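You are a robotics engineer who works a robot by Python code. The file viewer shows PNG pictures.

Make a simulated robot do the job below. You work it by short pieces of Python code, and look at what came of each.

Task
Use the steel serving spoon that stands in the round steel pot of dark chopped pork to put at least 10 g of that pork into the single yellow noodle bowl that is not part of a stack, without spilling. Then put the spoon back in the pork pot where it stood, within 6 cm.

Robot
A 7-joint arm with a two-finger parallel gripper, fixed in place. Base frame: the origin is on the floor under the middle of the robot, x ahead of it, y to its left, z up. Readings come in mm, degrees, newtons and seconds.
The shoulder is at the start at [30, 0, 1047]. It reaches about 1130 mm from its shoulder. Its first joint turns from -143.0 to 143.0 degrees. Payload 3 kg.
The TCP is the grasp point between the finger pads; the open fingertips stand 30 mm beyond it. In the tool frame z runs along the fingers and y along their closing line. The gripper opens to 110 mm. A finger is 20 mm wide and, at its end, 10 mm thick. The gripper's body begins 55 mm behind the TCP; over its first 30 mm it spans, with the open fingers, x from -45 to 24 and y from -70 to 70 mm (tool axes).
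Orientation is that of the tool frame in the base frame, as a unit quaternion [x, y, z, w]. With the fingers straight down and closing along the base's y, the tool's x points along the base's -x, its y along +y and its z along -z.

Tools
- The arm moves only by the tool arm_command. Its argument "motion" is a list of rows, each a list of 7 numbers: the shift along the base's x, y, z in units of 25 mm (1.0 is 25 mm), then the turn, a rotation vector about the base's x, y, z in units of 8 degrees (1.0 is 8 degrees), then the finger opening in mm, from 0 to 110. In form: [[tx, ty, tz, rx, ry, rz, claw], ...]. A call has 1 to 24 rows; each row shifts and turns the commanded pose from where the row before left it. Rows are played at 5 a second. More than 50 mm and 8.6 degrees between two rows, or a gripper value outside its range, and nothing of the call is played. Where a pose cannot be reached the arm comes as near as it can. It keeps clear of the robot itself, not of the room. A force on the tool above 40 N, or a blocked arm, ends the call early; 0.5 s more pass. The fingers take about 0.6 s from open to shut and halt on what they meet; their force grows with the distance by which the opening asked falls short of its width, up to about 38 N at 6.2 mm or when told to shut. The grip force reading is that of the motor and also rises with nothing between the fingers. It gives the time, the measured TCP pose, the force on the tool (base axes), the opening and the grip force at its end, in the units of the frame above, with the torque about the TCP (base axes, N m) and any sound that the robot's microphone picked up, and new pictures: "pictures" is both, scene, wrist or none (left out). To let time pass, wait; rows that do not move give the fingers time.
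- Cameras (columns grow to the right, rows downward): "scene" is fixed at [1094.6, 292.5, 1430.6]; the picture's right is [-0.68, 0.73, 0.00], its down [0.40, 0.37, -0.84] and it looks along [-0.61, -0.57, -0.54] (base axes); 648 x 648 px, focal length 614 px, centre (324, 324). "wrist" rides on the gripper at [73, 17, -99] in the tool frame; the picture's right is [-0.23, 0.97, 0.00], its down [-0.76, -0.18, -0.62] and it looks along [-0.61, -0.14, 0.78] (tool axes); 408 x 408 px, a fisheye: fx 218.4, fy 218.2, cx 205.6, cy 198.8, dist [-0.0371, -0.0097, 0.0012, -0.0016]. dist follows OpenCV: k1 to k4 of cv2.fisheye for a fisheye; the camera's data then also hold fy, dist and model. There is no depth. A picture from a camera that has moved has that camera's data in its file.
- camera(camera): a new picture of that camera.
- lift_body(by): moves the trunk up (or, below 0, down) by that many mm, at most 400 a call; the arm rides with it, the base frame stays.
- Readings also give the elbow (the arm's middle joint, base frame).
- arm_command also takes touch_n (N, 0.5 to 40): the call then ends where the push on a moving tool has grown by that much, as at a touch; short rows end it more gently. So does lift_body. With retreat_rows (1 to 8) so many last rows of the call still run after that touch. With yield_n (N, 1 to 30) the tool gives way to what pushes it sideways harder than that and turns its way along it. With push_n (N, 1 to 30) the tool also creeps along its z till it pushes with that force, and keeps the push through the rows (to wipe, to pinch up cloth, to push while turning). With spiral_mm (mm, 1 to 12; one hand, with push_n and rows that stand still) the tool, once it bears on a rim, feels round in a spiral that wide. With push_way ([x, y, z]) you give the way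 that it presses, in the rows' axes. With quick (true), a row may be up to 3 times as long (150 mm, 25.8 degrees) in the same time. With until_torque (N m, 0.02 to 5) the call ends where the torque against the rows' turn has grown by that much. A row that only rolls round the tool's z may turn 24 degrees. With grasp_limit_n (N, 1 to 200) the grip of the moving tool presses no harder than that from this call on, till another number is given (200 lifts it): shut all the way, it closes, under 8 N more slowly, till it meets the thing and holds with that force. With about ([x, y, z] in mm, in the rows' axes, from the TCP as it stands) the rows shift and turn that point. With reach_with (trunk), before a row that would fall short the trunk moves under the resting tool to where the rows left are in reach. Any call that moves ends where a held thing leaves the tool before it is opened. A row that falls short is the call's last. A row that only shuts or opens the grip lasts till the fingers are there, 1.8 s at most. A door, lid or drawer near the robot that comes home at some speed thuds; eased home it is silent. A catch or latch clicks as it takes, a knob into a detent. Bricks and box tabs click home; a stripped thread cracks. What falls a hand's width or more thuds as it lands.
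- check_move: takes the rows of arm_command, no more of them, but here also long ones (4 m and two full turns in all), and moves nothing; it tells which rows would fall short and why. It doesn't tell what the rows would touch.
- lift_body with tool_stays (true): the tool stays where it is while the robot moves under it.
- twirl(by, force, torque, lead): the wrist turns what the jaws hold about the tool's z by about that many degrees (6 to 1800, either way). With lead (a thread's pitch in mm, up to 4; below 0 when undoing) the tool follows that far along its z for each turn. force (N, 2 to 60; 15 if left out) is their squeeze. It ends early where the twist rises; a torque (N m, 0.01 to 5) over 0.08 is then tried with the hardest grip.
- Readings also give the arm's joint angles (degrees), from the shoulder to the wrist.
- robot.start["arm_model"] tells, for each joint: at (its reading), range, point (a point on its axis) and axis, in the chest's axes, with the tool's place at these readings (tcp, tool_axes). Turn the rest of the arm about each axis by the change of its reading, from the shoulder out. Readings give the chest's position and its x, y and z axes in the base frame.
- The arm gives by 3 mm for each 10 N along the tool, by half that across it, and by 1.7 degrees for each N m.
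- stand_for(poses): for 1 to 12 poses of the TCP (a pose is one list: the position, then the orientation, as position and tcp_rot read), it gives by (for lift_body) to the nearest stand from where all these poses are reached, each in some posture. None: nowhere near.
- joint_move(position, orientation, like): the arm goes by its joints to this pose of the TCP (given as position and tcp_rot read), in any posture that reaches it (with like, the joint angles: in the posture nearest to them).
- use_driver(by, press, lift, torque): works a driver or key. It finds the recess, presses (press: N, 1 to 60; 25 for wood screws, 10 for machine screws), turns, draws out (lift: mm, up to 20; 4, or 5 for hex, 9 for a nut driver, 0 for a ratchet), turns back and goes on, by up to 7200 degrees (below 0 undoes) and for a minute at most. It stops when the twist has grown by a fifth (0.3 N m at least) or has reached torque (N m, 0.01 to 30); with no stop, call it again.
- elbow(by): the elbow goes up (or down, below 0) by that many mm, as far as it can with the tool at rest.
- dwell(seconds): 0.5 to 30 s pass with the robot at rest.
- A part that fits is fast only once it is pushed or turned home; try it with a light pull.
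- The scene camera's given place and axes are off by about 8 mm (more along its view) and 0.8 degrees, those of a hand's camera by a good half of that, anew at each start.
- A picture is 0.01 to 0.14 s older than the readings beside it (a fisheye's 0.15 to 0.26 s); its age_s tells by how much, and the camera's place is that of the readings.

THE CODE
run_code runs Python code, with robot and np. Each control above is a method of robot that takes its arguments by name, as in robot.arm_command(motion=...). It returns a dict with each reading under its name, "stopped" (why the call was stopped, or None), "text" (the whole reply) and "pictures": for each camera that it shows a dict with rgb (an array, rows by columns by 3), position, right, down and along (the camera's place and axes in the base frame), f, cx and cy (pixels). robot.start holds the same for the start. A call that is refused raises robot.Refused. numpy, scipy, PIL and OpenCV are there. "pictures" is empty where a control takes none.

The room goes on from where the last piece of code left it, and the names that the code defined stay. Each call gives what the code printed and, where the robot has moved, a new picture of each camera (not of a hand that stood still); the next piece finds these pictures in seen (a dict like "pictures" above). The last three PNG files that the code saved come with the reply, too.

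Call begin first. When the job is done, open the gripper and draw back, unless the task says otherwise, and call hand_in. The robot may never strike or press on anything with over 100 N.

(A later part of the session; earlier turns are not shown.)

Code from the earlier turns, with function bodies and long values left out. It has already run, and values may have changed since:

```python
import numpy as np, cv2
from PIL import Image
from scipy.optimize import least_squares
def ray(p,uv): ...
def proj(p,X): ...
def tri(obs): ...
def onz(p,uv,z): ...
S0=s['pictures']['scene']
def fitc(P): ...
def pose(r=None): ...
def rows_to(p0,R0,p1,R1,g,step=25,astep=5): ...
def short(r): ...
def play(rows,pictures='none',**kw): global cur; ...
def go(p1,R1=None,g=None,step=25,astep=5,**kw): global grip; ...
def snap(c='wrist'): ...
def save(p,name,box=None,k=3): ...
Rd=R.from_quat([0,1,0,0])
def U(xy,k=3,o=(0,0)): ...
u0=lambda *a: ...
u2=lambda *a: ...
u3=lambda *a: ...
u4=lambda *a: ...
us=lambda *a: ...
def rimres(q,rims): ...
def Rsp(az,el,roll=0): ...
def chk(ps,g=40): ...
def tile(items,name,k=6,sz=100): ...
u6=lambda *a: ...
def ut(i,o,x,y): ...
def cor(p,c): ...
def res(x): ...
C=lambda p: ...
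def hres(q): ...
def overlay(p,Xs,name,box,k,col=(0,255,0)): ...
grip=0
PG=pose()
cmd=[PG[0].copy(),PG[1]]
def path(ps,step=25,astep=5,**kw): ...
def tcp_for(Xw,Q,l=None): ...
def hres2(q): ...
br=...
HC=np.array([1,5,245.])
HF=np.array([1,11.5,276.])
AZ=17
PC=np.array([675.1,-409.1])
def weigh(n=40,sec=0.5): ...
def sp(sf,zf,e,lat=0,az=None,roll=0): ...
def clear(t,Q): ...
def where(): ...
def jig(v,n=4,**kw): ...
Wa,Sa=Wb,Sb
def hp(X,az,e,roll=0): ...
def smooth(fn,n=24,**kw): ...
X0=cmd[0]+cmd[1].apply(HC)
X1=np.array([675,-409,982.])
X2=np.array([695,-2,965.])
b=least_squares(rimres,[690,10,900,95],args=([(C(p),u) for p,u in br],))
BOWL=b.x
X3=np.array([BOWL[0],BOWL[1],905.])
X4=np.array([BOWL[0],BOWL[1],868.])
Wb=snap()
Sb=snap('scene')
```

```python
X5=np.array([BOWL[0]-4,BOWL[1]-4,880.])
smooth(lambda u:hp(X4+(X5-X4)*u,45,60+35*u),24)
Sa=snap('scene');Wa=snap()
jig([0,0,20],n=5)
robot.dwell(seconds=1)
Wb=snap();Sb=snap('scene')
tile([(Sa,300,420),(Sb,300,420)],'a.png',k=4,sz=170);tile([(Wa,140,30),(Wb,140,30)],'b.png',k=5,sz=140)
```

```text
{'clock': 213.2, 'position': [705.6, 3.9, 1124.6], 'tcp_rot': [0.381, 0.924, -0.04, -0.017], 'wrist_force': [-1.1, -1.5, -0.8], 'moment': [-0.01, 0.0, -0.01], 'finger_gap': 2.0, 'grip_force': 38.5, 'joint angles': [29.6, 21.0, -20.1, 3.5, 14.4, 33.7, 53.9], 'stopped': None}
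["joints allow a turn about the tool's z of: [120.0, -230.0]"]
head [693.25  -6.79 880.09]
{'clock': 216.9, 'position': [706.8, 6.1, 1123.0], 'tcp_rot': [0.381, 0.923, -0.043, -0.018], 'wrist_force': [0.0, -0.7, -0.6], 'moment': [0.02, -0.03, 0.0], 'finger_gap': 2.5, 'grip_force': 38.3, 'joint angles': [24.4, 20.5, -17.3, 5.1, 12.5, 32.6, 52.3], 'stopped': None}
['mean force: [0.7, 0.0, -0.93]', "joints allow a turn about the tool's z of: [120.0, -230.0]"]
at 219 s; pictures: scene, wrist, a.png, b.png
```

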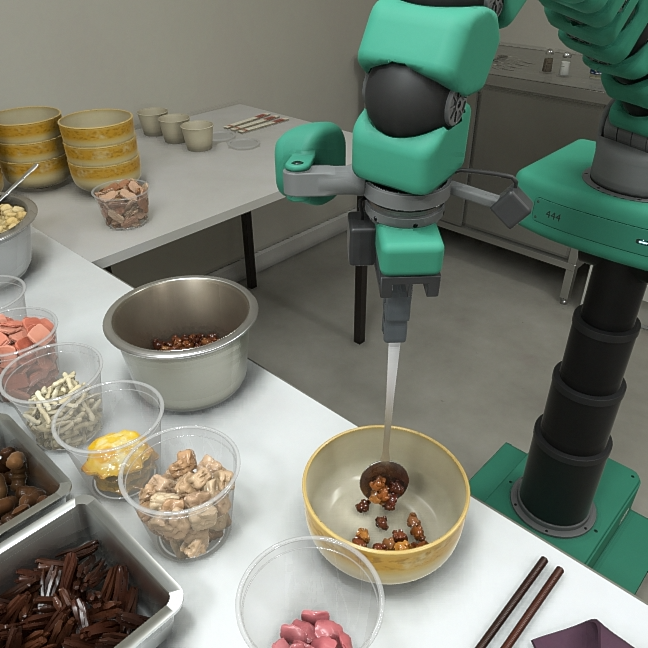

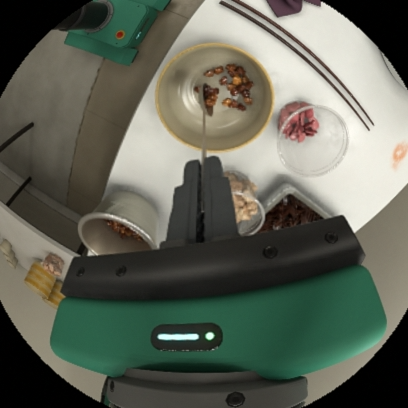

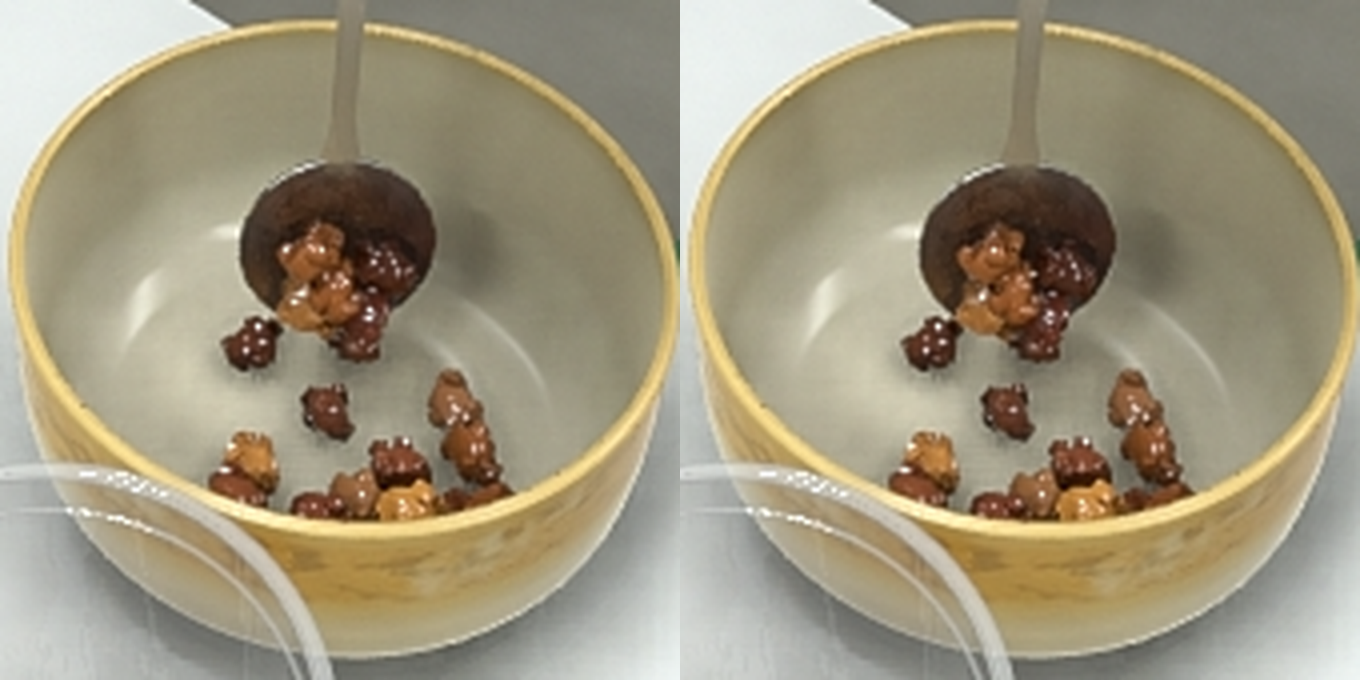

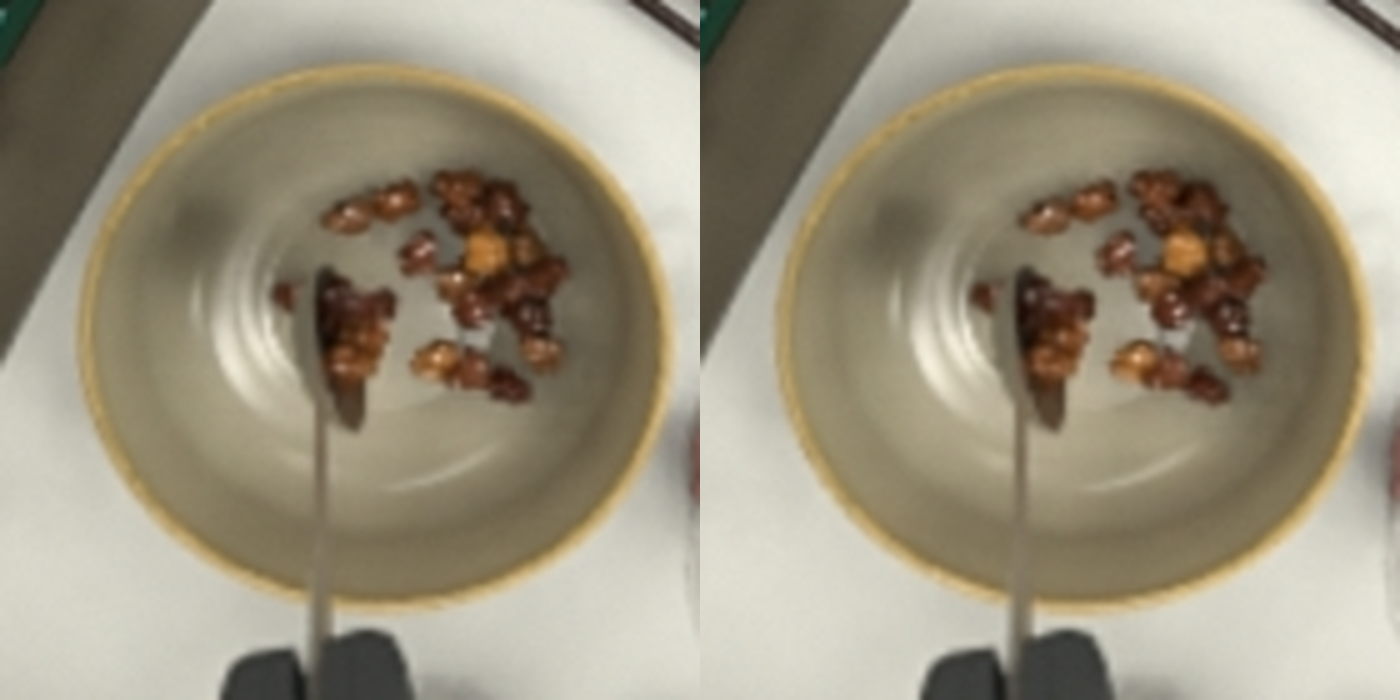

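```python
X6=np.array([BOWL[0]-8,BOWL[1]-8,874.])
r=smooth(lambda u:hp(X5+(X6-X5)*u,45,95+20*u),16)
if r is not None:
    Sa=snap('scene');Wa=snap()
    jig([0,0,22],n=5)
    robot.dwell(seconds=1)
    Wb=snap();Sb=snap('scene')
    tile([(Sa,300,420),(Sb,300,420)],'a.png',k=4,sz=170);tile([(Wa,140,30),(Wb,140,30)],'b.png',k=5,sz=140)
```

```text
would fall short: row 8, 9, 10, 11, 12, 13, 14 (row 8: joint 6 at its end (1 is at the shoulder); short by 4.0 mm and 1.0 degrees; no clear posture reaches the last pose from here; it does with the tool turned by [1.0, -14.0, 5.0] degrees about the base axes; with reach_with the robot looks for a place from which the rows are in reach)
at 219 s; pictures: scene, wrist
```

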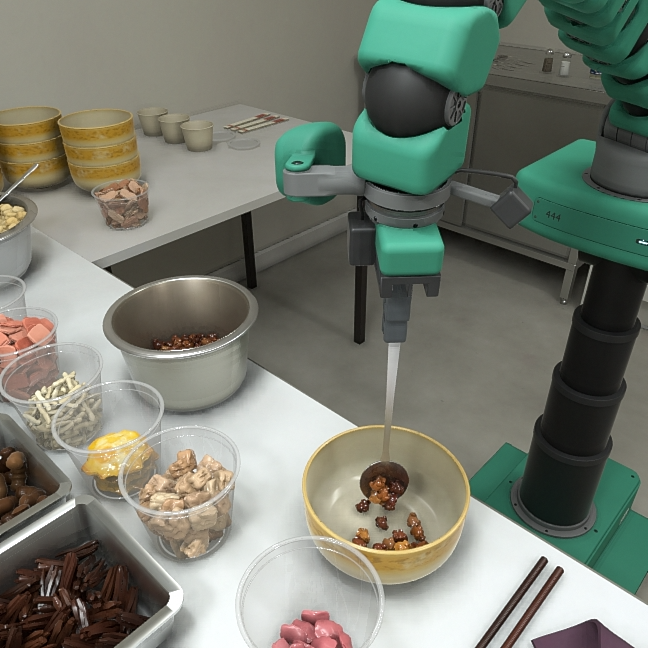

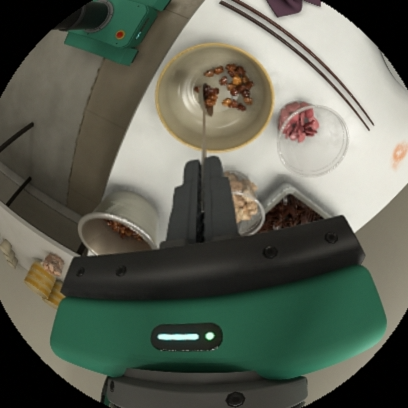

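```python
X6=np.array([BOWL[0],BOWL[1],900.])
smooth(lambda u:hp(X5+(X6-X5)*u,45,95-45*u),24)
smooth(lambda u:hp(X6+(X2-X6)*u,45,50-40*u),24)
weigh(50)
Wb=snap();Sb=snap('scene');save(Sb,'a.png',(280,360,500,600),5);save(Wb,'b.png',(90,30,250,190),7)
```

```text
{'clock': 224.2, 'position': [583.3, -116.8, 1084.0], 'tcp_rot': [0.358, 0.87, 0.313, 0.128], 'wrist_force': [-1.0, 0.4, -0.4], 'moment': [-0.04, 0.04, -0.01], 'finger_gap': 2.1, 'grip_force': 37.6, 'joint angles': [19.6, 11.2, 13.9, 26.5, 29.6, 11.6, -16.6], 'stopped': None}
["joints allow a turn about the tool's z of: [200.0, -190.0]"]
head [694.84  -2.32 898.25]
{'clock': 229.3, 'position': [524.3, -174.3, 1002.0], 'tcp_rot': [0.295, 0.709, 0.592, 0.244], 'wrist_force': [0.4, -1.0, -0.3], 'moment': [-0.09, 0.07, 0.01], 'finger_gap': 2.1, 'grip_force': 38.3, 'joint angles': [29.4, 19.7, 30.3, 25.3, 40.1, 21.4, -66.2], 'stopped': None}
["joints allow a turn about the tool's z of: [250.0, -110.0]"]
head [694.63  -2.52 962.88]
Fz g 55.2 +- 3.4 ; by moment at head g 49.1 +- 1.0 [-0.08 -0.03 -0.54] [-84.6  80.2  -0.6]
at 256 s; pictures: scene, wrist, a.png, b.png
```

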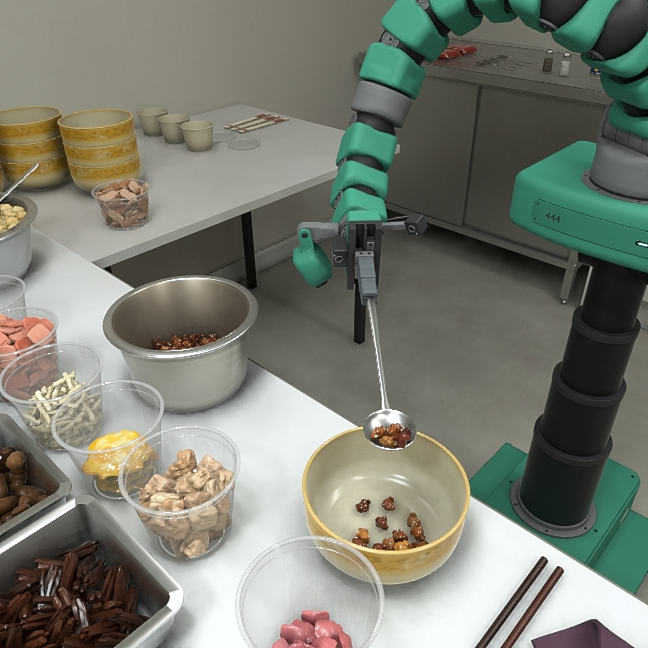

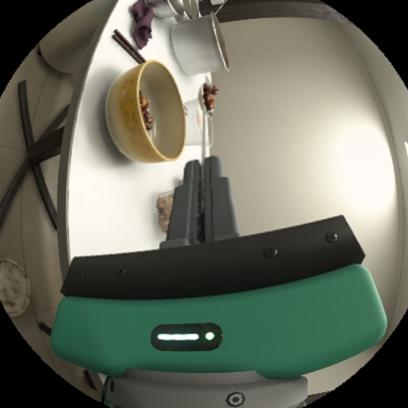

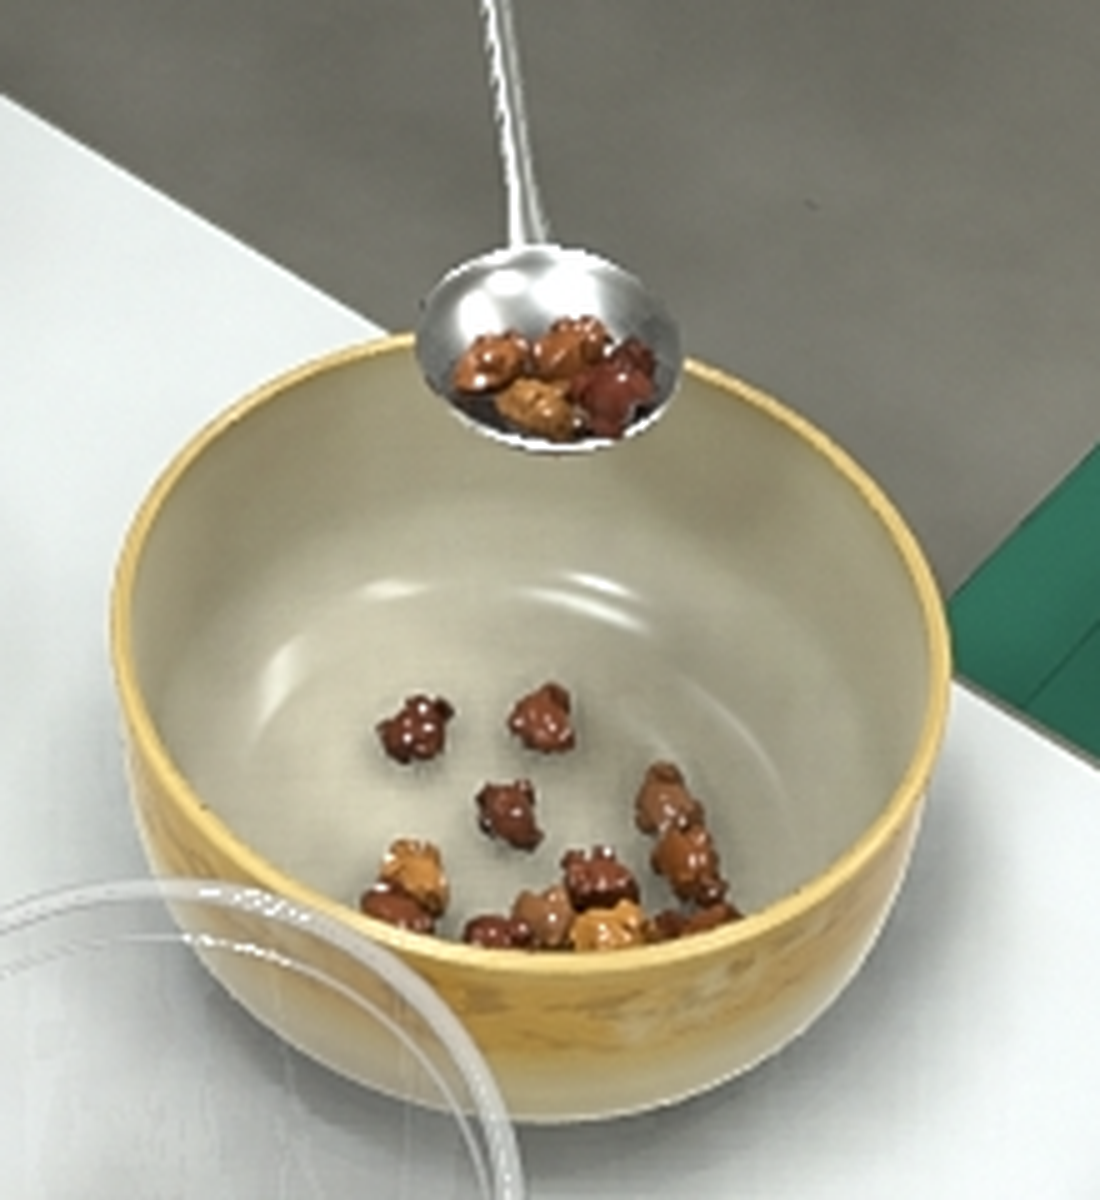

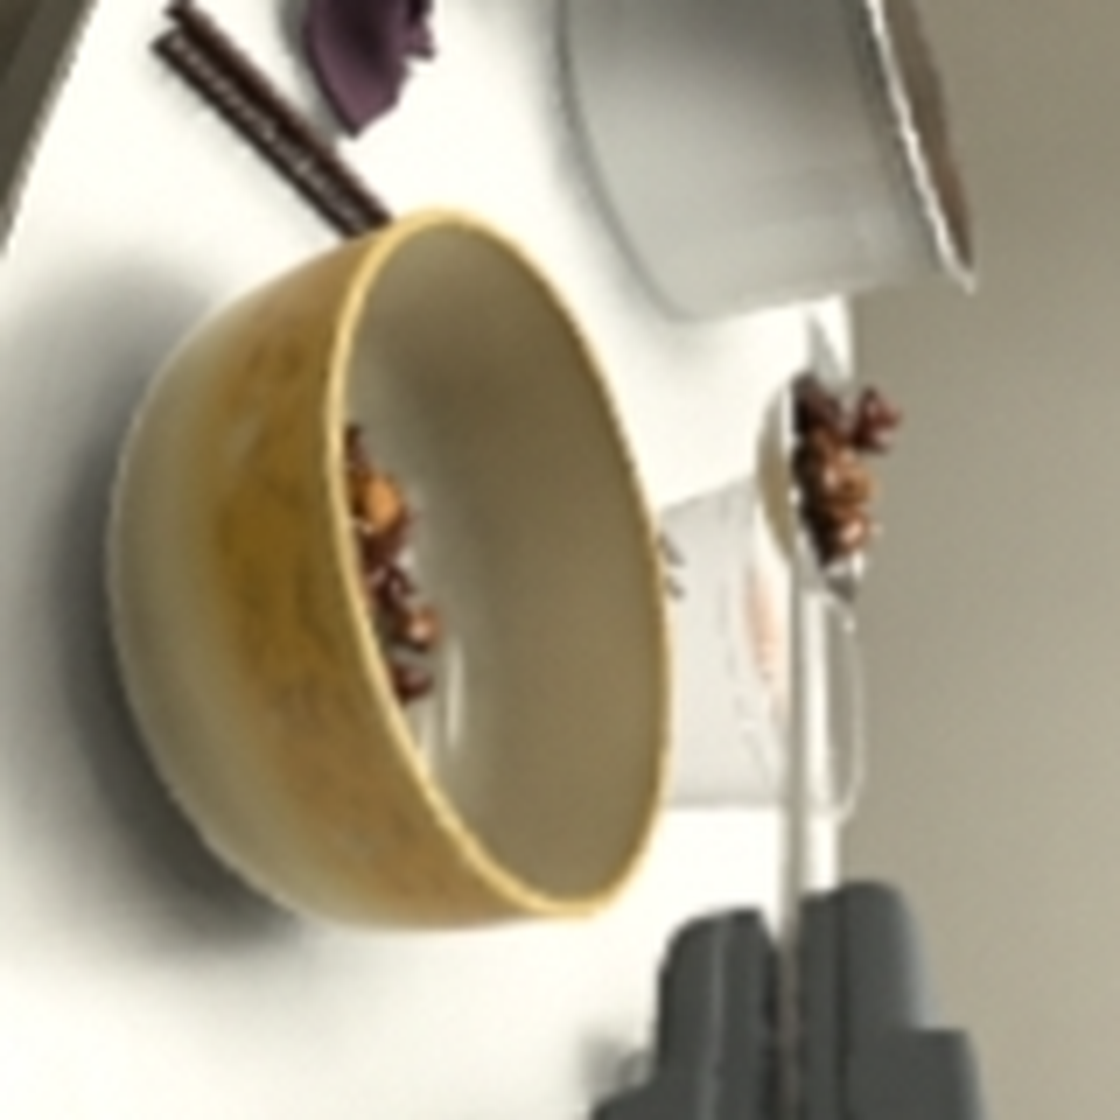

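```python
smooth(lambda u:hp(X2+(X1-X2)*np.array([u,u,1-(1-u)**3]),45-28*u,10),24)
X7=np.array([655,-425,900.])
smooth(lambda u:hp(X1+(X7-X1)*u,17,10+48*u),24);where()
Wa=snap();save(Wa,'a.png',(130,20,290,180),7)
X=PG[0]+PG[1].apply(HF);a=np.radians(AZ);v=X[:2]-PC
print('orig front',v@[np.cos(a),np.sin(a)],v@[-np.sin(a),np.cos(a)],X[2],clear(*PG),PG[0])
```

```text
{'clock': 260.9, 'position': [442.7, -480.2, 1019.5], 'tcp_rot': [0.457, 0.618, 0.515, 0.38], 'wrist_force': [0.7, -0.4, -0.9], 'moment': [-0.04, 0.12, -0.04], 'finger_gap': 2.4, 'grip_force': 38.5, 'joint angles': [42.4, 22.4, 29.6, 17.0, 50.8, 27.4, -50.8], 'stopped': None}
["joints allow a turn about the tool's z of: [230.0, -120.0]"]
head [ 673.58 -408.15  980.05]
{'clock': 266.1, 'position': [527.2, -465.6, 1104.6], 'tcp_rot': [0.571, 0.773, 0.222, 0.163], 'wrist_force': [-0.3, 0.4, -0.6], 'moment': [0.01, 0.05, -0.03], 'finger_gap': 2.2, 'grip_force': 38.2, 'joint angles': [53.8, 16.3, 1.0, 17.0, 35.1, 19.3, -0.3], 'stopped': None}
["joints allow a turn about the tool's z of: [170.0, -180.0]"]
head [ 654.88 -424.9   899.44]
front s -2.0 lat -9.1 z 876.6 el 58.0 clear [43.4, 47.6, 876.4]
orig front 77.28172730153574 -19.00834901084097 807.4719977076815 (np.float64(6.4), np.float64(0.9), np.float64(807.1)) [ 543.6 -470.8  973.1]
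at 267 s; pictures: scene, wrist, a.png
```

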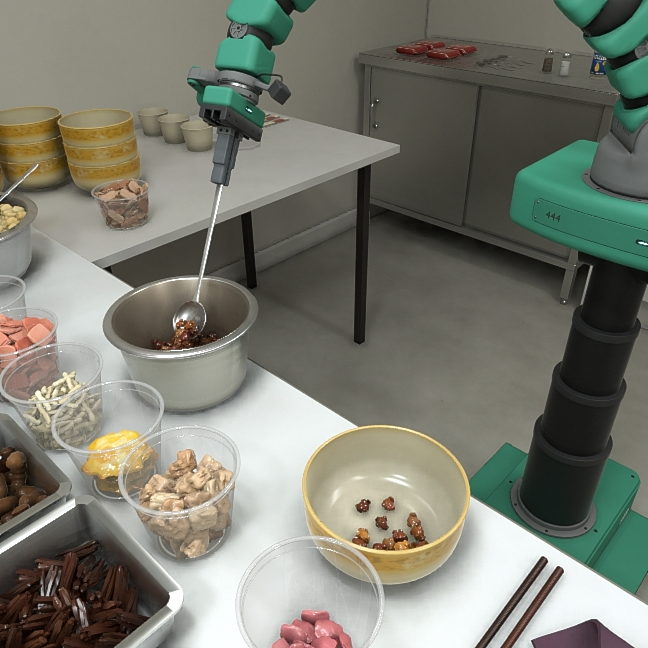

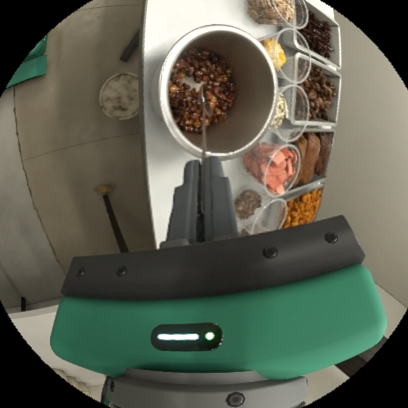

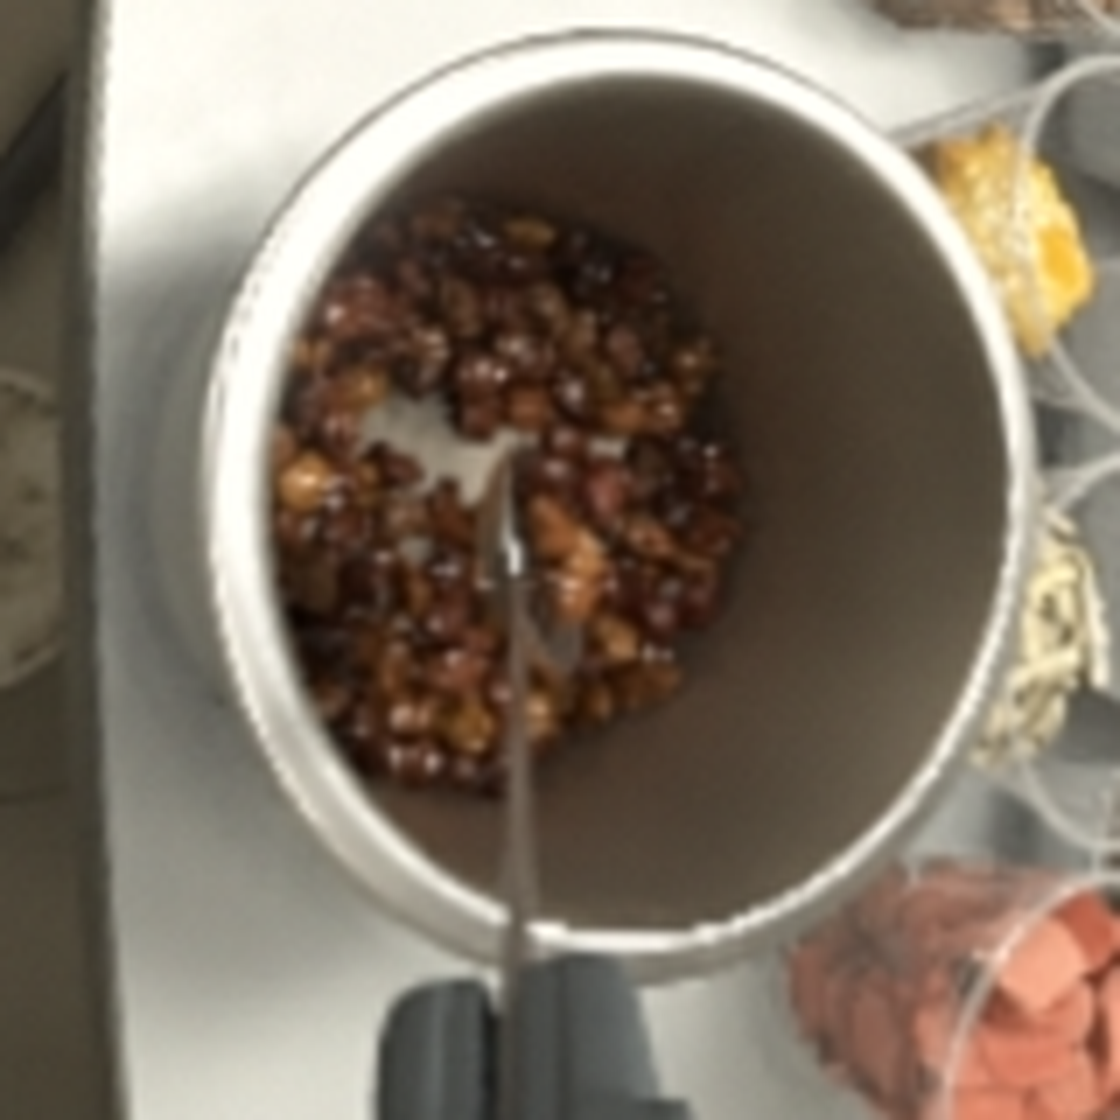

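```python
for a in [(14,850,55,-12,17,-3),(30,828,51,-14,17,-5),(48,816,46,-16,17,-6),(62,812,42.3,-17,17,-7),(70,811,40.3,-18,17,-7)]:
    print(clear(*sp(*a)))
    r=path([sp(*a)],step=2.5,astep=0.8,touch_n=4);where()
    if r['stopped']: break
r=robot.dwell(seconds=2);print(r['mean force'],r['moment'])
Wa=snap();Sa=snap('scene');save(Wa,'a.png',(130,20,290,180),7);save(Sa,'b.png',(90,190,290,420),5)
```

```text
(np.float64(36.1), np.float64(49.3), np.float64(849.8))
{'clock': 270.1, 'position': [529.0, -466.7, 1069.4], 'tcp_rot': [0.547, 0.783, 0.235, 0.181], 'wrist_force': [-1.1, 0.7, -1.2], 'moment': [-0.03, 0.05, 0.02], 'finger_gap': 2.3, 'grip_force': 37.8, 'joint angles': [51.3, 17.3, 3.9, 17.6, 36.3, 17.9, -8.8], 'stopped': None}
["joints allow a turn about the tool's z of: [180.0, -170.0]"]
err [-3.12  0.34 -0.13] [0.04 0.53 0.18]
front s 9.2 lat -9.5 z 848.4 el 55.5 clear [32.9, 49.7, 848.3]
(np.float64(25.7), np.float64(43.0), np.float64(827.8))
{'clock': 273.6, 'position': [533.0, -469.5, 1034.3], 'tcp_rot': [0.526, 0.784, 0.256, 0.208], 'wrist_force': [0.5, -0.5, -1.2], 'moment': [-0.02, 0.06, 0.02], 'finger_gap': 2.3, 'grip_force': 38.2, 'joint angles': [48.0, 18.4, 7.9, 17.9, 38.3, 16.9, -18.5], 'stopped': None}
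["joints allow a turn about the tool's z of: [190.0, -160.0]"]
err [-0.91 -0.51 -1.04] [-0.28  0.42  0.23]
front s 27.2 lat -14.0 z 825.4 el 51.5 clear [23.3, 43.5, 825.2]
(np.float64(16.3), np.float64(28.9), np.float64(815.8))
{'clock': 276.4, 'position': [532.8, -469.8, 1006.3], 'tcp_rot': [0.512, 0.773, 0.289, 0.238], 'wrist_force': [-1.4, 0.1, 1.9], 'moment': [0.08, -0.15, 0.03], 'finger_gap': 2.4, 'grip_force': 38.3, 'joint angles': [44.2, 19.6, 13.1, 17.9, 41.2, 16.8, -28.4], 'stopped': None}
["joints allow a turn about the tool's z of: [200.0, -150.0]"]
err [-2.38  1.11 -0.37] [ 0.02  0.03 -0.02]
front s 46.0 lat -14.2 z 815.6 el 46.0 clear [14.9, 31.5, 815.3]
(np.float64(11.0), np.float64(16.1), np.float64(811.7))
{'clock': 278.4, 'position': [534.9, -470.3, 989.4], 'tcp_rot': [0.497, 0.767, 0.311, 0.261], 'wrist_force': [-1.8, 0.5, 2.0], 'moment': [0.21, -0.23, 0.17], 'finger_gap': 2.4, 'grip_force': 38.0, 'joint angles': [41.4, 20.5, 16.5, 17.4, 43.6, 17.4, -35.1], 'stopped': None}
["joints allow a turn about the tool's z of: [210.0, -140.0]"]
err [-2.67  1.13  0.  ] [ 0.02 -0.21  0.09]
front s 60.4 lat -14.9 z 812.8 el 42.1 clear [10.2, 18.6, 812.5]
(np.float64(8.4), np.float64(8.5), np.float64(810.7))
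{'clock': 279.6, 'position': [537.6, -471.6, 980.5], 'tcp_rot': [0.491, 0.762, 0.324, 0.269], 'wrist_force': [-2.5, 0.0, 3.4], 'moment': [0.27, -0.3, 0.22], 'finger_gap': 2.5, 'grip_force': 37.7, 'joint angles': [41.2, 21.6, 16.8, 17.0, 46.9, 18.0, -38.9], 'stopped': None}
["joints allow a turn about the tool's z of: [210.0, -140.0]"]
err [-2.12  0.22 -0.4 ] [ 0.11 -0.11  0.44]
front s 68.4 lat -15.3 z 811.1 el 40.2 clear [7.3, 10.9, 810.8]
[-2.0, 0.76, 3.08] [0.3, -0.29, 0.2]
at 283 s; pictures: scene, wrist, a.png, b.png
```

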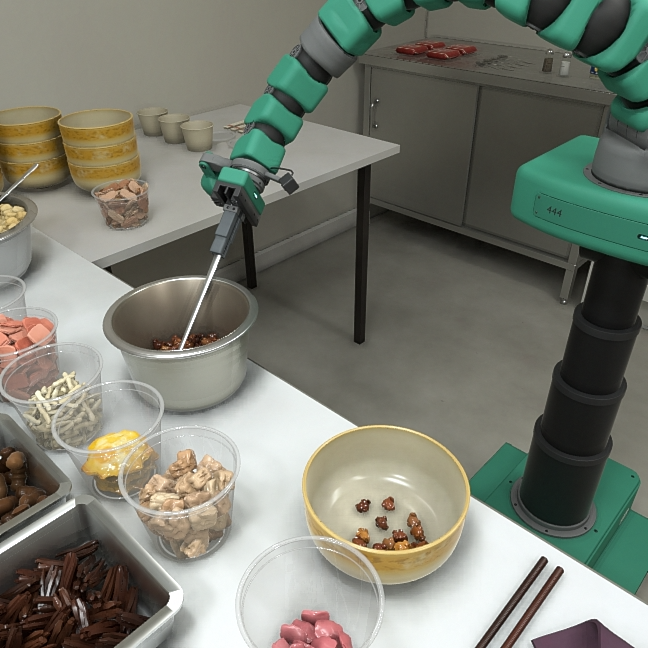

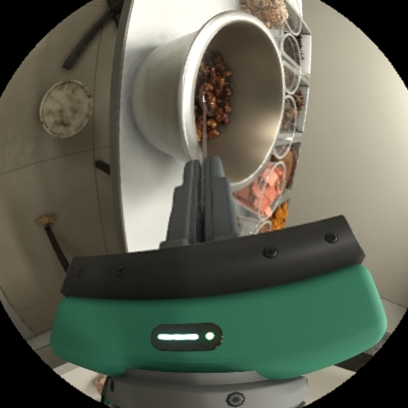

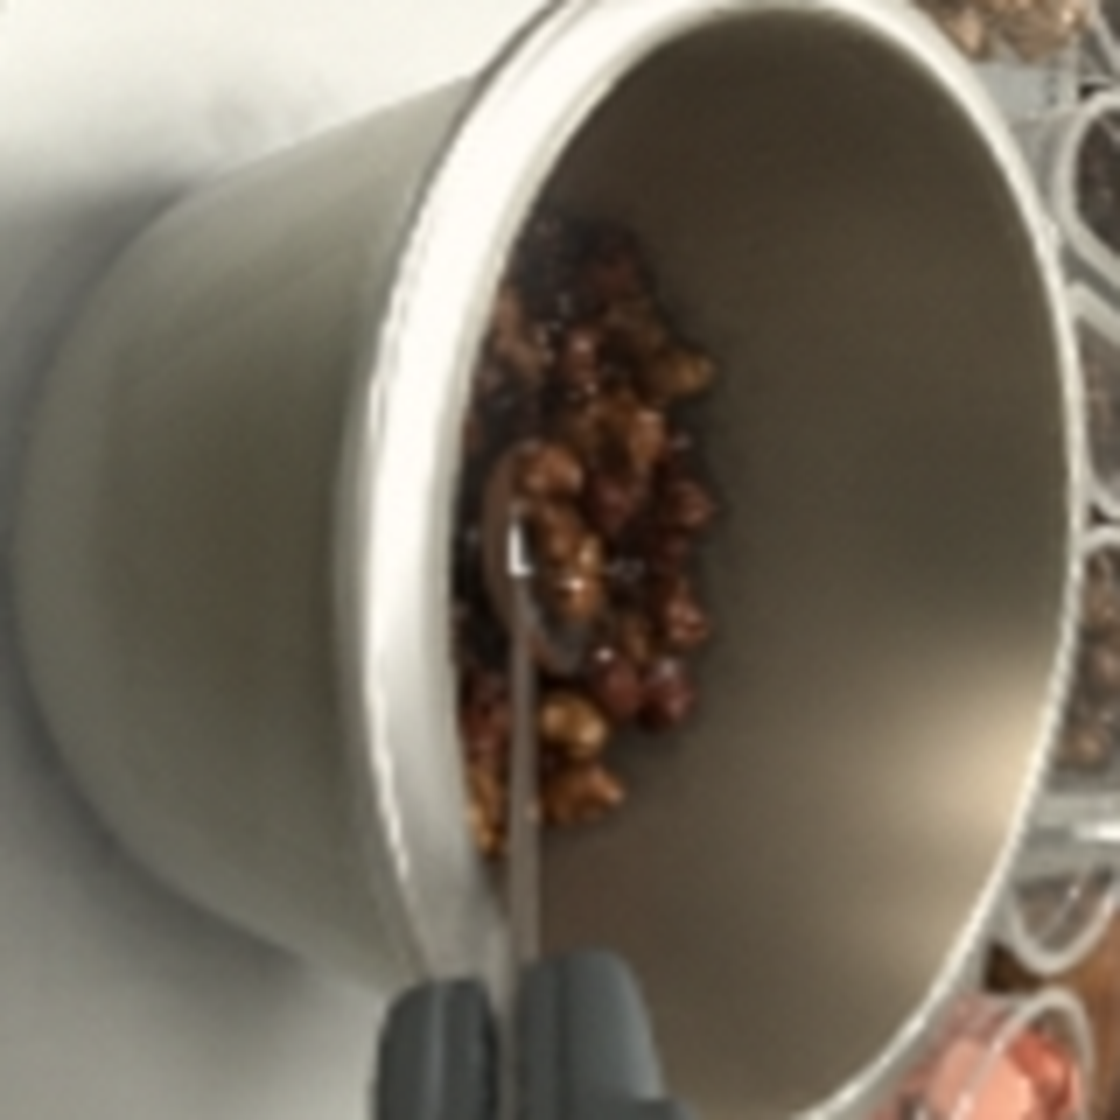

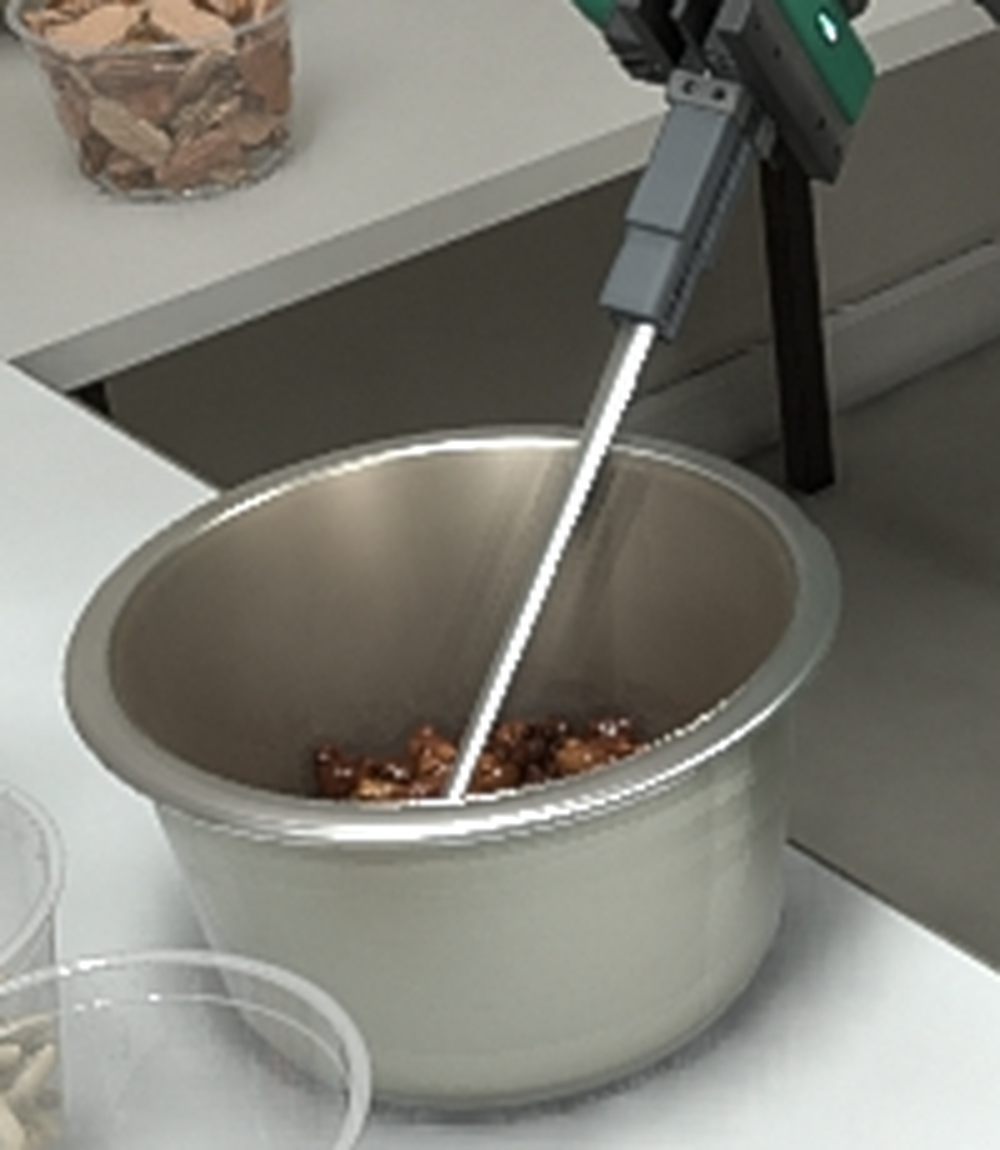

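```python
path([sp(67,813,39.7,-18,17,-7)],step=1.5,astep=0.5);where()
r=robot.dwell(seconds=1);print(r['mean force'],r['moment'])
play([[0,0,0,0,0,0,g] for g in (4,4,7,7,10,10,14,18,22,26,30,32,32,32)]);grip=32
Wa=snap();Sa=snap('scene')
dd=cmd[1].apply([0,0,1])
path([(cmd[0]-85*dd,cmd[1])],step=5,touch_n=3)
Wb=snap();Sb=snap('scene')
tile([(Wa,130,60),(Wb,130,60)],'a.png',k=4,sz=160);tile([(S0,95,210),(Sb,95,210)],'b.png',k=4,sz=200)
```

```text
{'clock': 286.9, 'position': [533.3, -472.9, 979.9], 'tcp_rot': [0.493, 0.758, 0.329, 0.272], 'wrist_force': [-0.9, 0.5, 0.6], 'moment': [0.19, -0.13, 0.12], 'finger_gap': 2.3, 'grip_force': 37.9, 'joint angles': [41.1, 21.5, 17.3, 17.1, 47.0, 18.1, -39.3], 'stopped': None}
["joints allow a turn about the tool's z of: [210.0, -140.0]"]
err [-1.86  0.31 -0.71] [ 0.41 -0.13  0.09]
front s 66.0 lat -15.8 z 813.2 el 39.5 clear [4.9, 13.3, 812.9]
[-0.08, 0.79, 1.65] [0.22, -0.27, 0.16]
{'clock': 291.5, 'position': [533.7, -473.1, 979.9], 'tcp_rot': [0.492, 0.762, 0.323, 0.271], 'wrist_force': [0.5, 0.2, 1.0], 'moment': [0.01, 0.04, 0.0], 'finger_gap': 32.1, 'grip_force': 0.1, 'joint angles': [41.2, 21.5, 17.1, 17.2, 46.6, 17.8, -39.1], 'stopped': None}
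['mean force: [0.37, 0.14, 0.27]', "joints allow a turn about the tool's z of: [210.0, -140.0]"]
{'clock': 297.0, 'position': [470.6, -491.2, 1032.5], 'tcp_rot': [0.492, 0.762, 0.323, 0.271], 'wrist_force': [-0.1, -0.2, -0.1], 'moment': [0.03, 0.0, 0.01], 'finger_gap': 32.1, 'grip_force': 0.2, 'joint angles': [48.6, 18.7, 17.0, 18.6, 39.0, 18.7, -37.0], 'stopped': None}
["joints allow a turn about the tool's z of: [210.0, -140.0]"]
err [-2.02  1.13 -2.41] [-0.24  0.39  0.25]
at 298 s; pictures: scene, wrist, a.png, b.png
```

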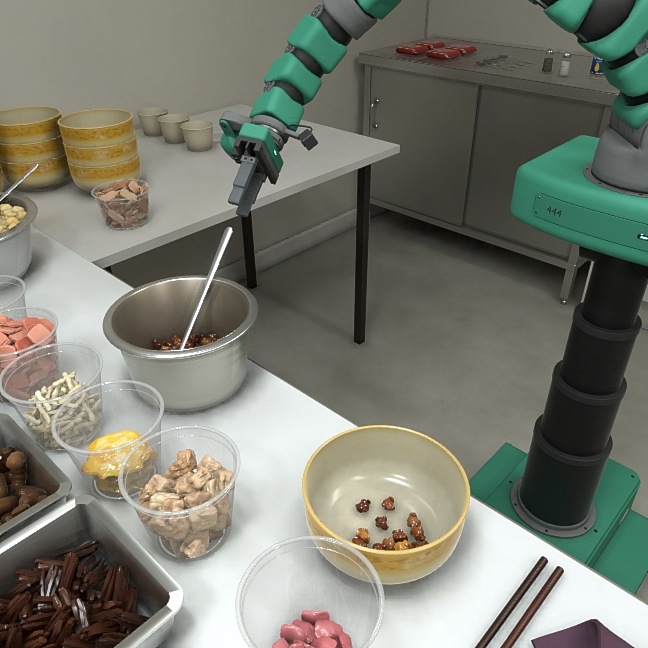

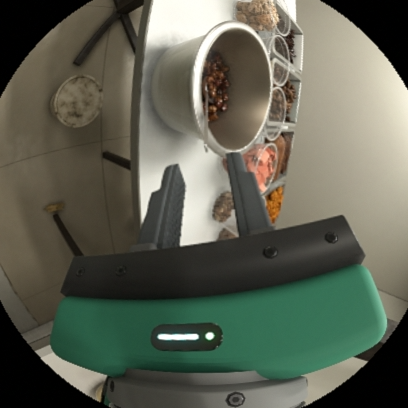

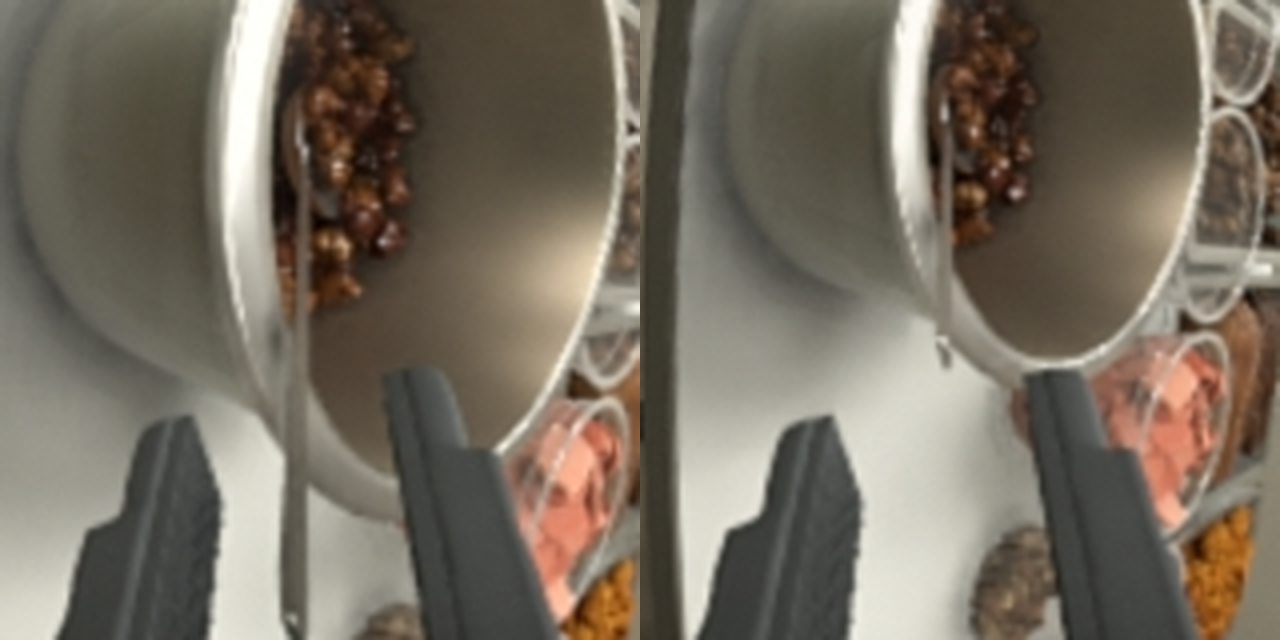

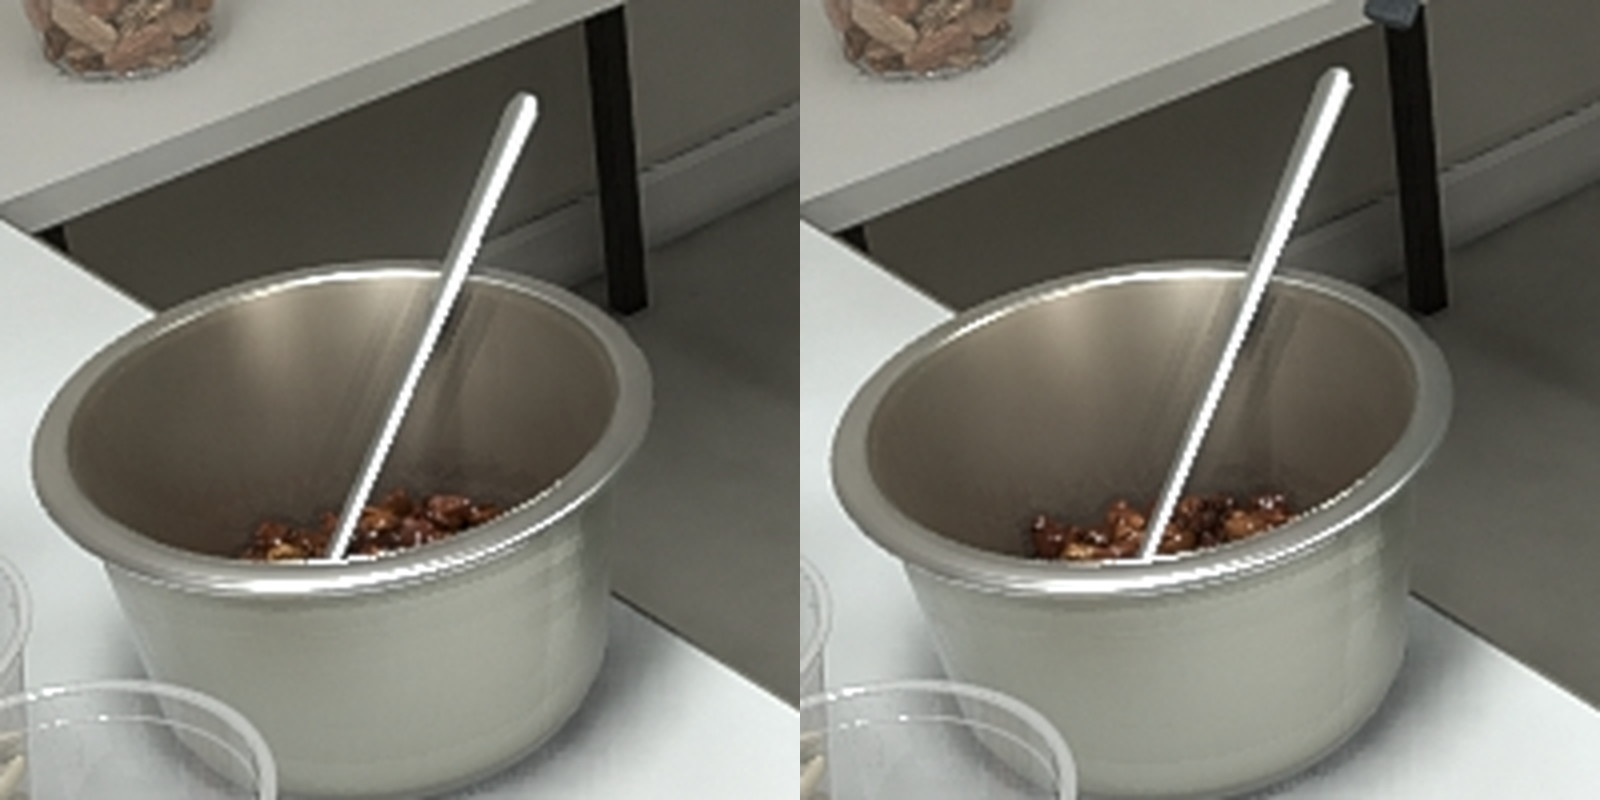

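```python
path([([465,-490,1110],cmd[1])],step=20)
grip=110
path([([560,-400,1130],Rsp(17,90)),([660,-400,1115],Rd)],step=25,astep=6)
Wf1=snap()
path([([660,-170,1115],Rd)])
Wf2=snap()
path([([459,-188,1110],Rd)])
robot.dwell(seconds=3)
Sf=snap('scene')
save(Wf1,'a.png',(40,0,408,260),3.5);save(Wf2,'b.png',(20,0,388,260),3.5)
df=np.abs(cv2.GaussianBlur(Sf['rgb'],(3,3),0).astype(int)-cv2.GaussianBlur(S0['rgb'],(3,3),0).astype(int)).max(2)
Image.fromarray(np.hstack([Sf['rgb'],np.repeat(np.clip(df*4,0,255).astype(np.uint8)[...,None],3,2)])).save('c.png')
```

```text
{'clock': 299.3, 'position': [463.0, -489.6, 1108.7], 'tcp_rot': [0.492, 0.762, 0.322, 0.27], 'wrist_force': [0.3, -0.3, 0.4], 'moment': [0.0, 0.01, -0.01], 'finger_gap': 32.1, 'grip_force': 0.0, 'joint angles': [51.7, 16.1, 14.8, 19.0, 36.2, 19.7, -29.7], 'stopped': None}
["joints allow a turn about the tool's z of: [200.0, -150.0]"]
err [-2.   0.4 -1.3] [-0.27  0.53  0.25]
{'clock': 304.1, 'position': [658.2, -400.4, 1113.3], 'tcp_rot': [-0.003, 1.0, -0.003, 0.001], 'wrist_force': [-0.2, -0.1, -0.1], 'moment': [0.05, -0.01, 0.01], 'finger_gap': 109.6, 'grip_force': 0.1, 'joint angles': [42.8, 25.8, -6.8, -1.2, 2.8, 35.6, -29.1], 'stopped': None}
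["joints allow a turn about the tool's z of: [210.0, -140.0]"]
err [-1.8 -0.4 -1.7] [-0.34 -0.11  0.34]
{'clock': 307.0, 'position': [657.3, -169.1, 1113.6], 'tcp_rot': [-0.001, 1.0, -0.003, -0.001], 'wrist_force': [-0.1, 0.2, -0.5], 'moment': [0.03, 0.0, 0.0], 'finger_gap': 109.6, 'grip_force': 0.1, 'joint angles': [30.6, 16.5, -11.6, 12.5, 14.8, 26.2, -15.7], 'stopped': None}
["joints allow a turn about the tool's z of: [180.0, -170.0]"]
err [-2.7  0.9 -1.4] [-0.34  0.11  0.11]
{'clock': 309.7, 'position': [457.2, -186.9, 1108.1], 'tcp_rot': [-0.001, 1.0, -0.002, 0.003], 'wrist_force': [0.5, -0.1, 0.2], 'moment': [0.01, 0.05, 0.01], 'finger_gap': 109.6, 'grip_force': 0.0, 'joint angles': [28.3, 7.2, -7.0, 27.1, 16.8, 16.8, -34.0], 'stopped': None}
["joints allow a turn about the tool's z of: [230.0, -180.0]"]
err [-1.8  1.1 -1.9] [-0.23 -0.34  0.11]
at 313 s; pictures: scene, wrist, a.png, b.png, c.png
```

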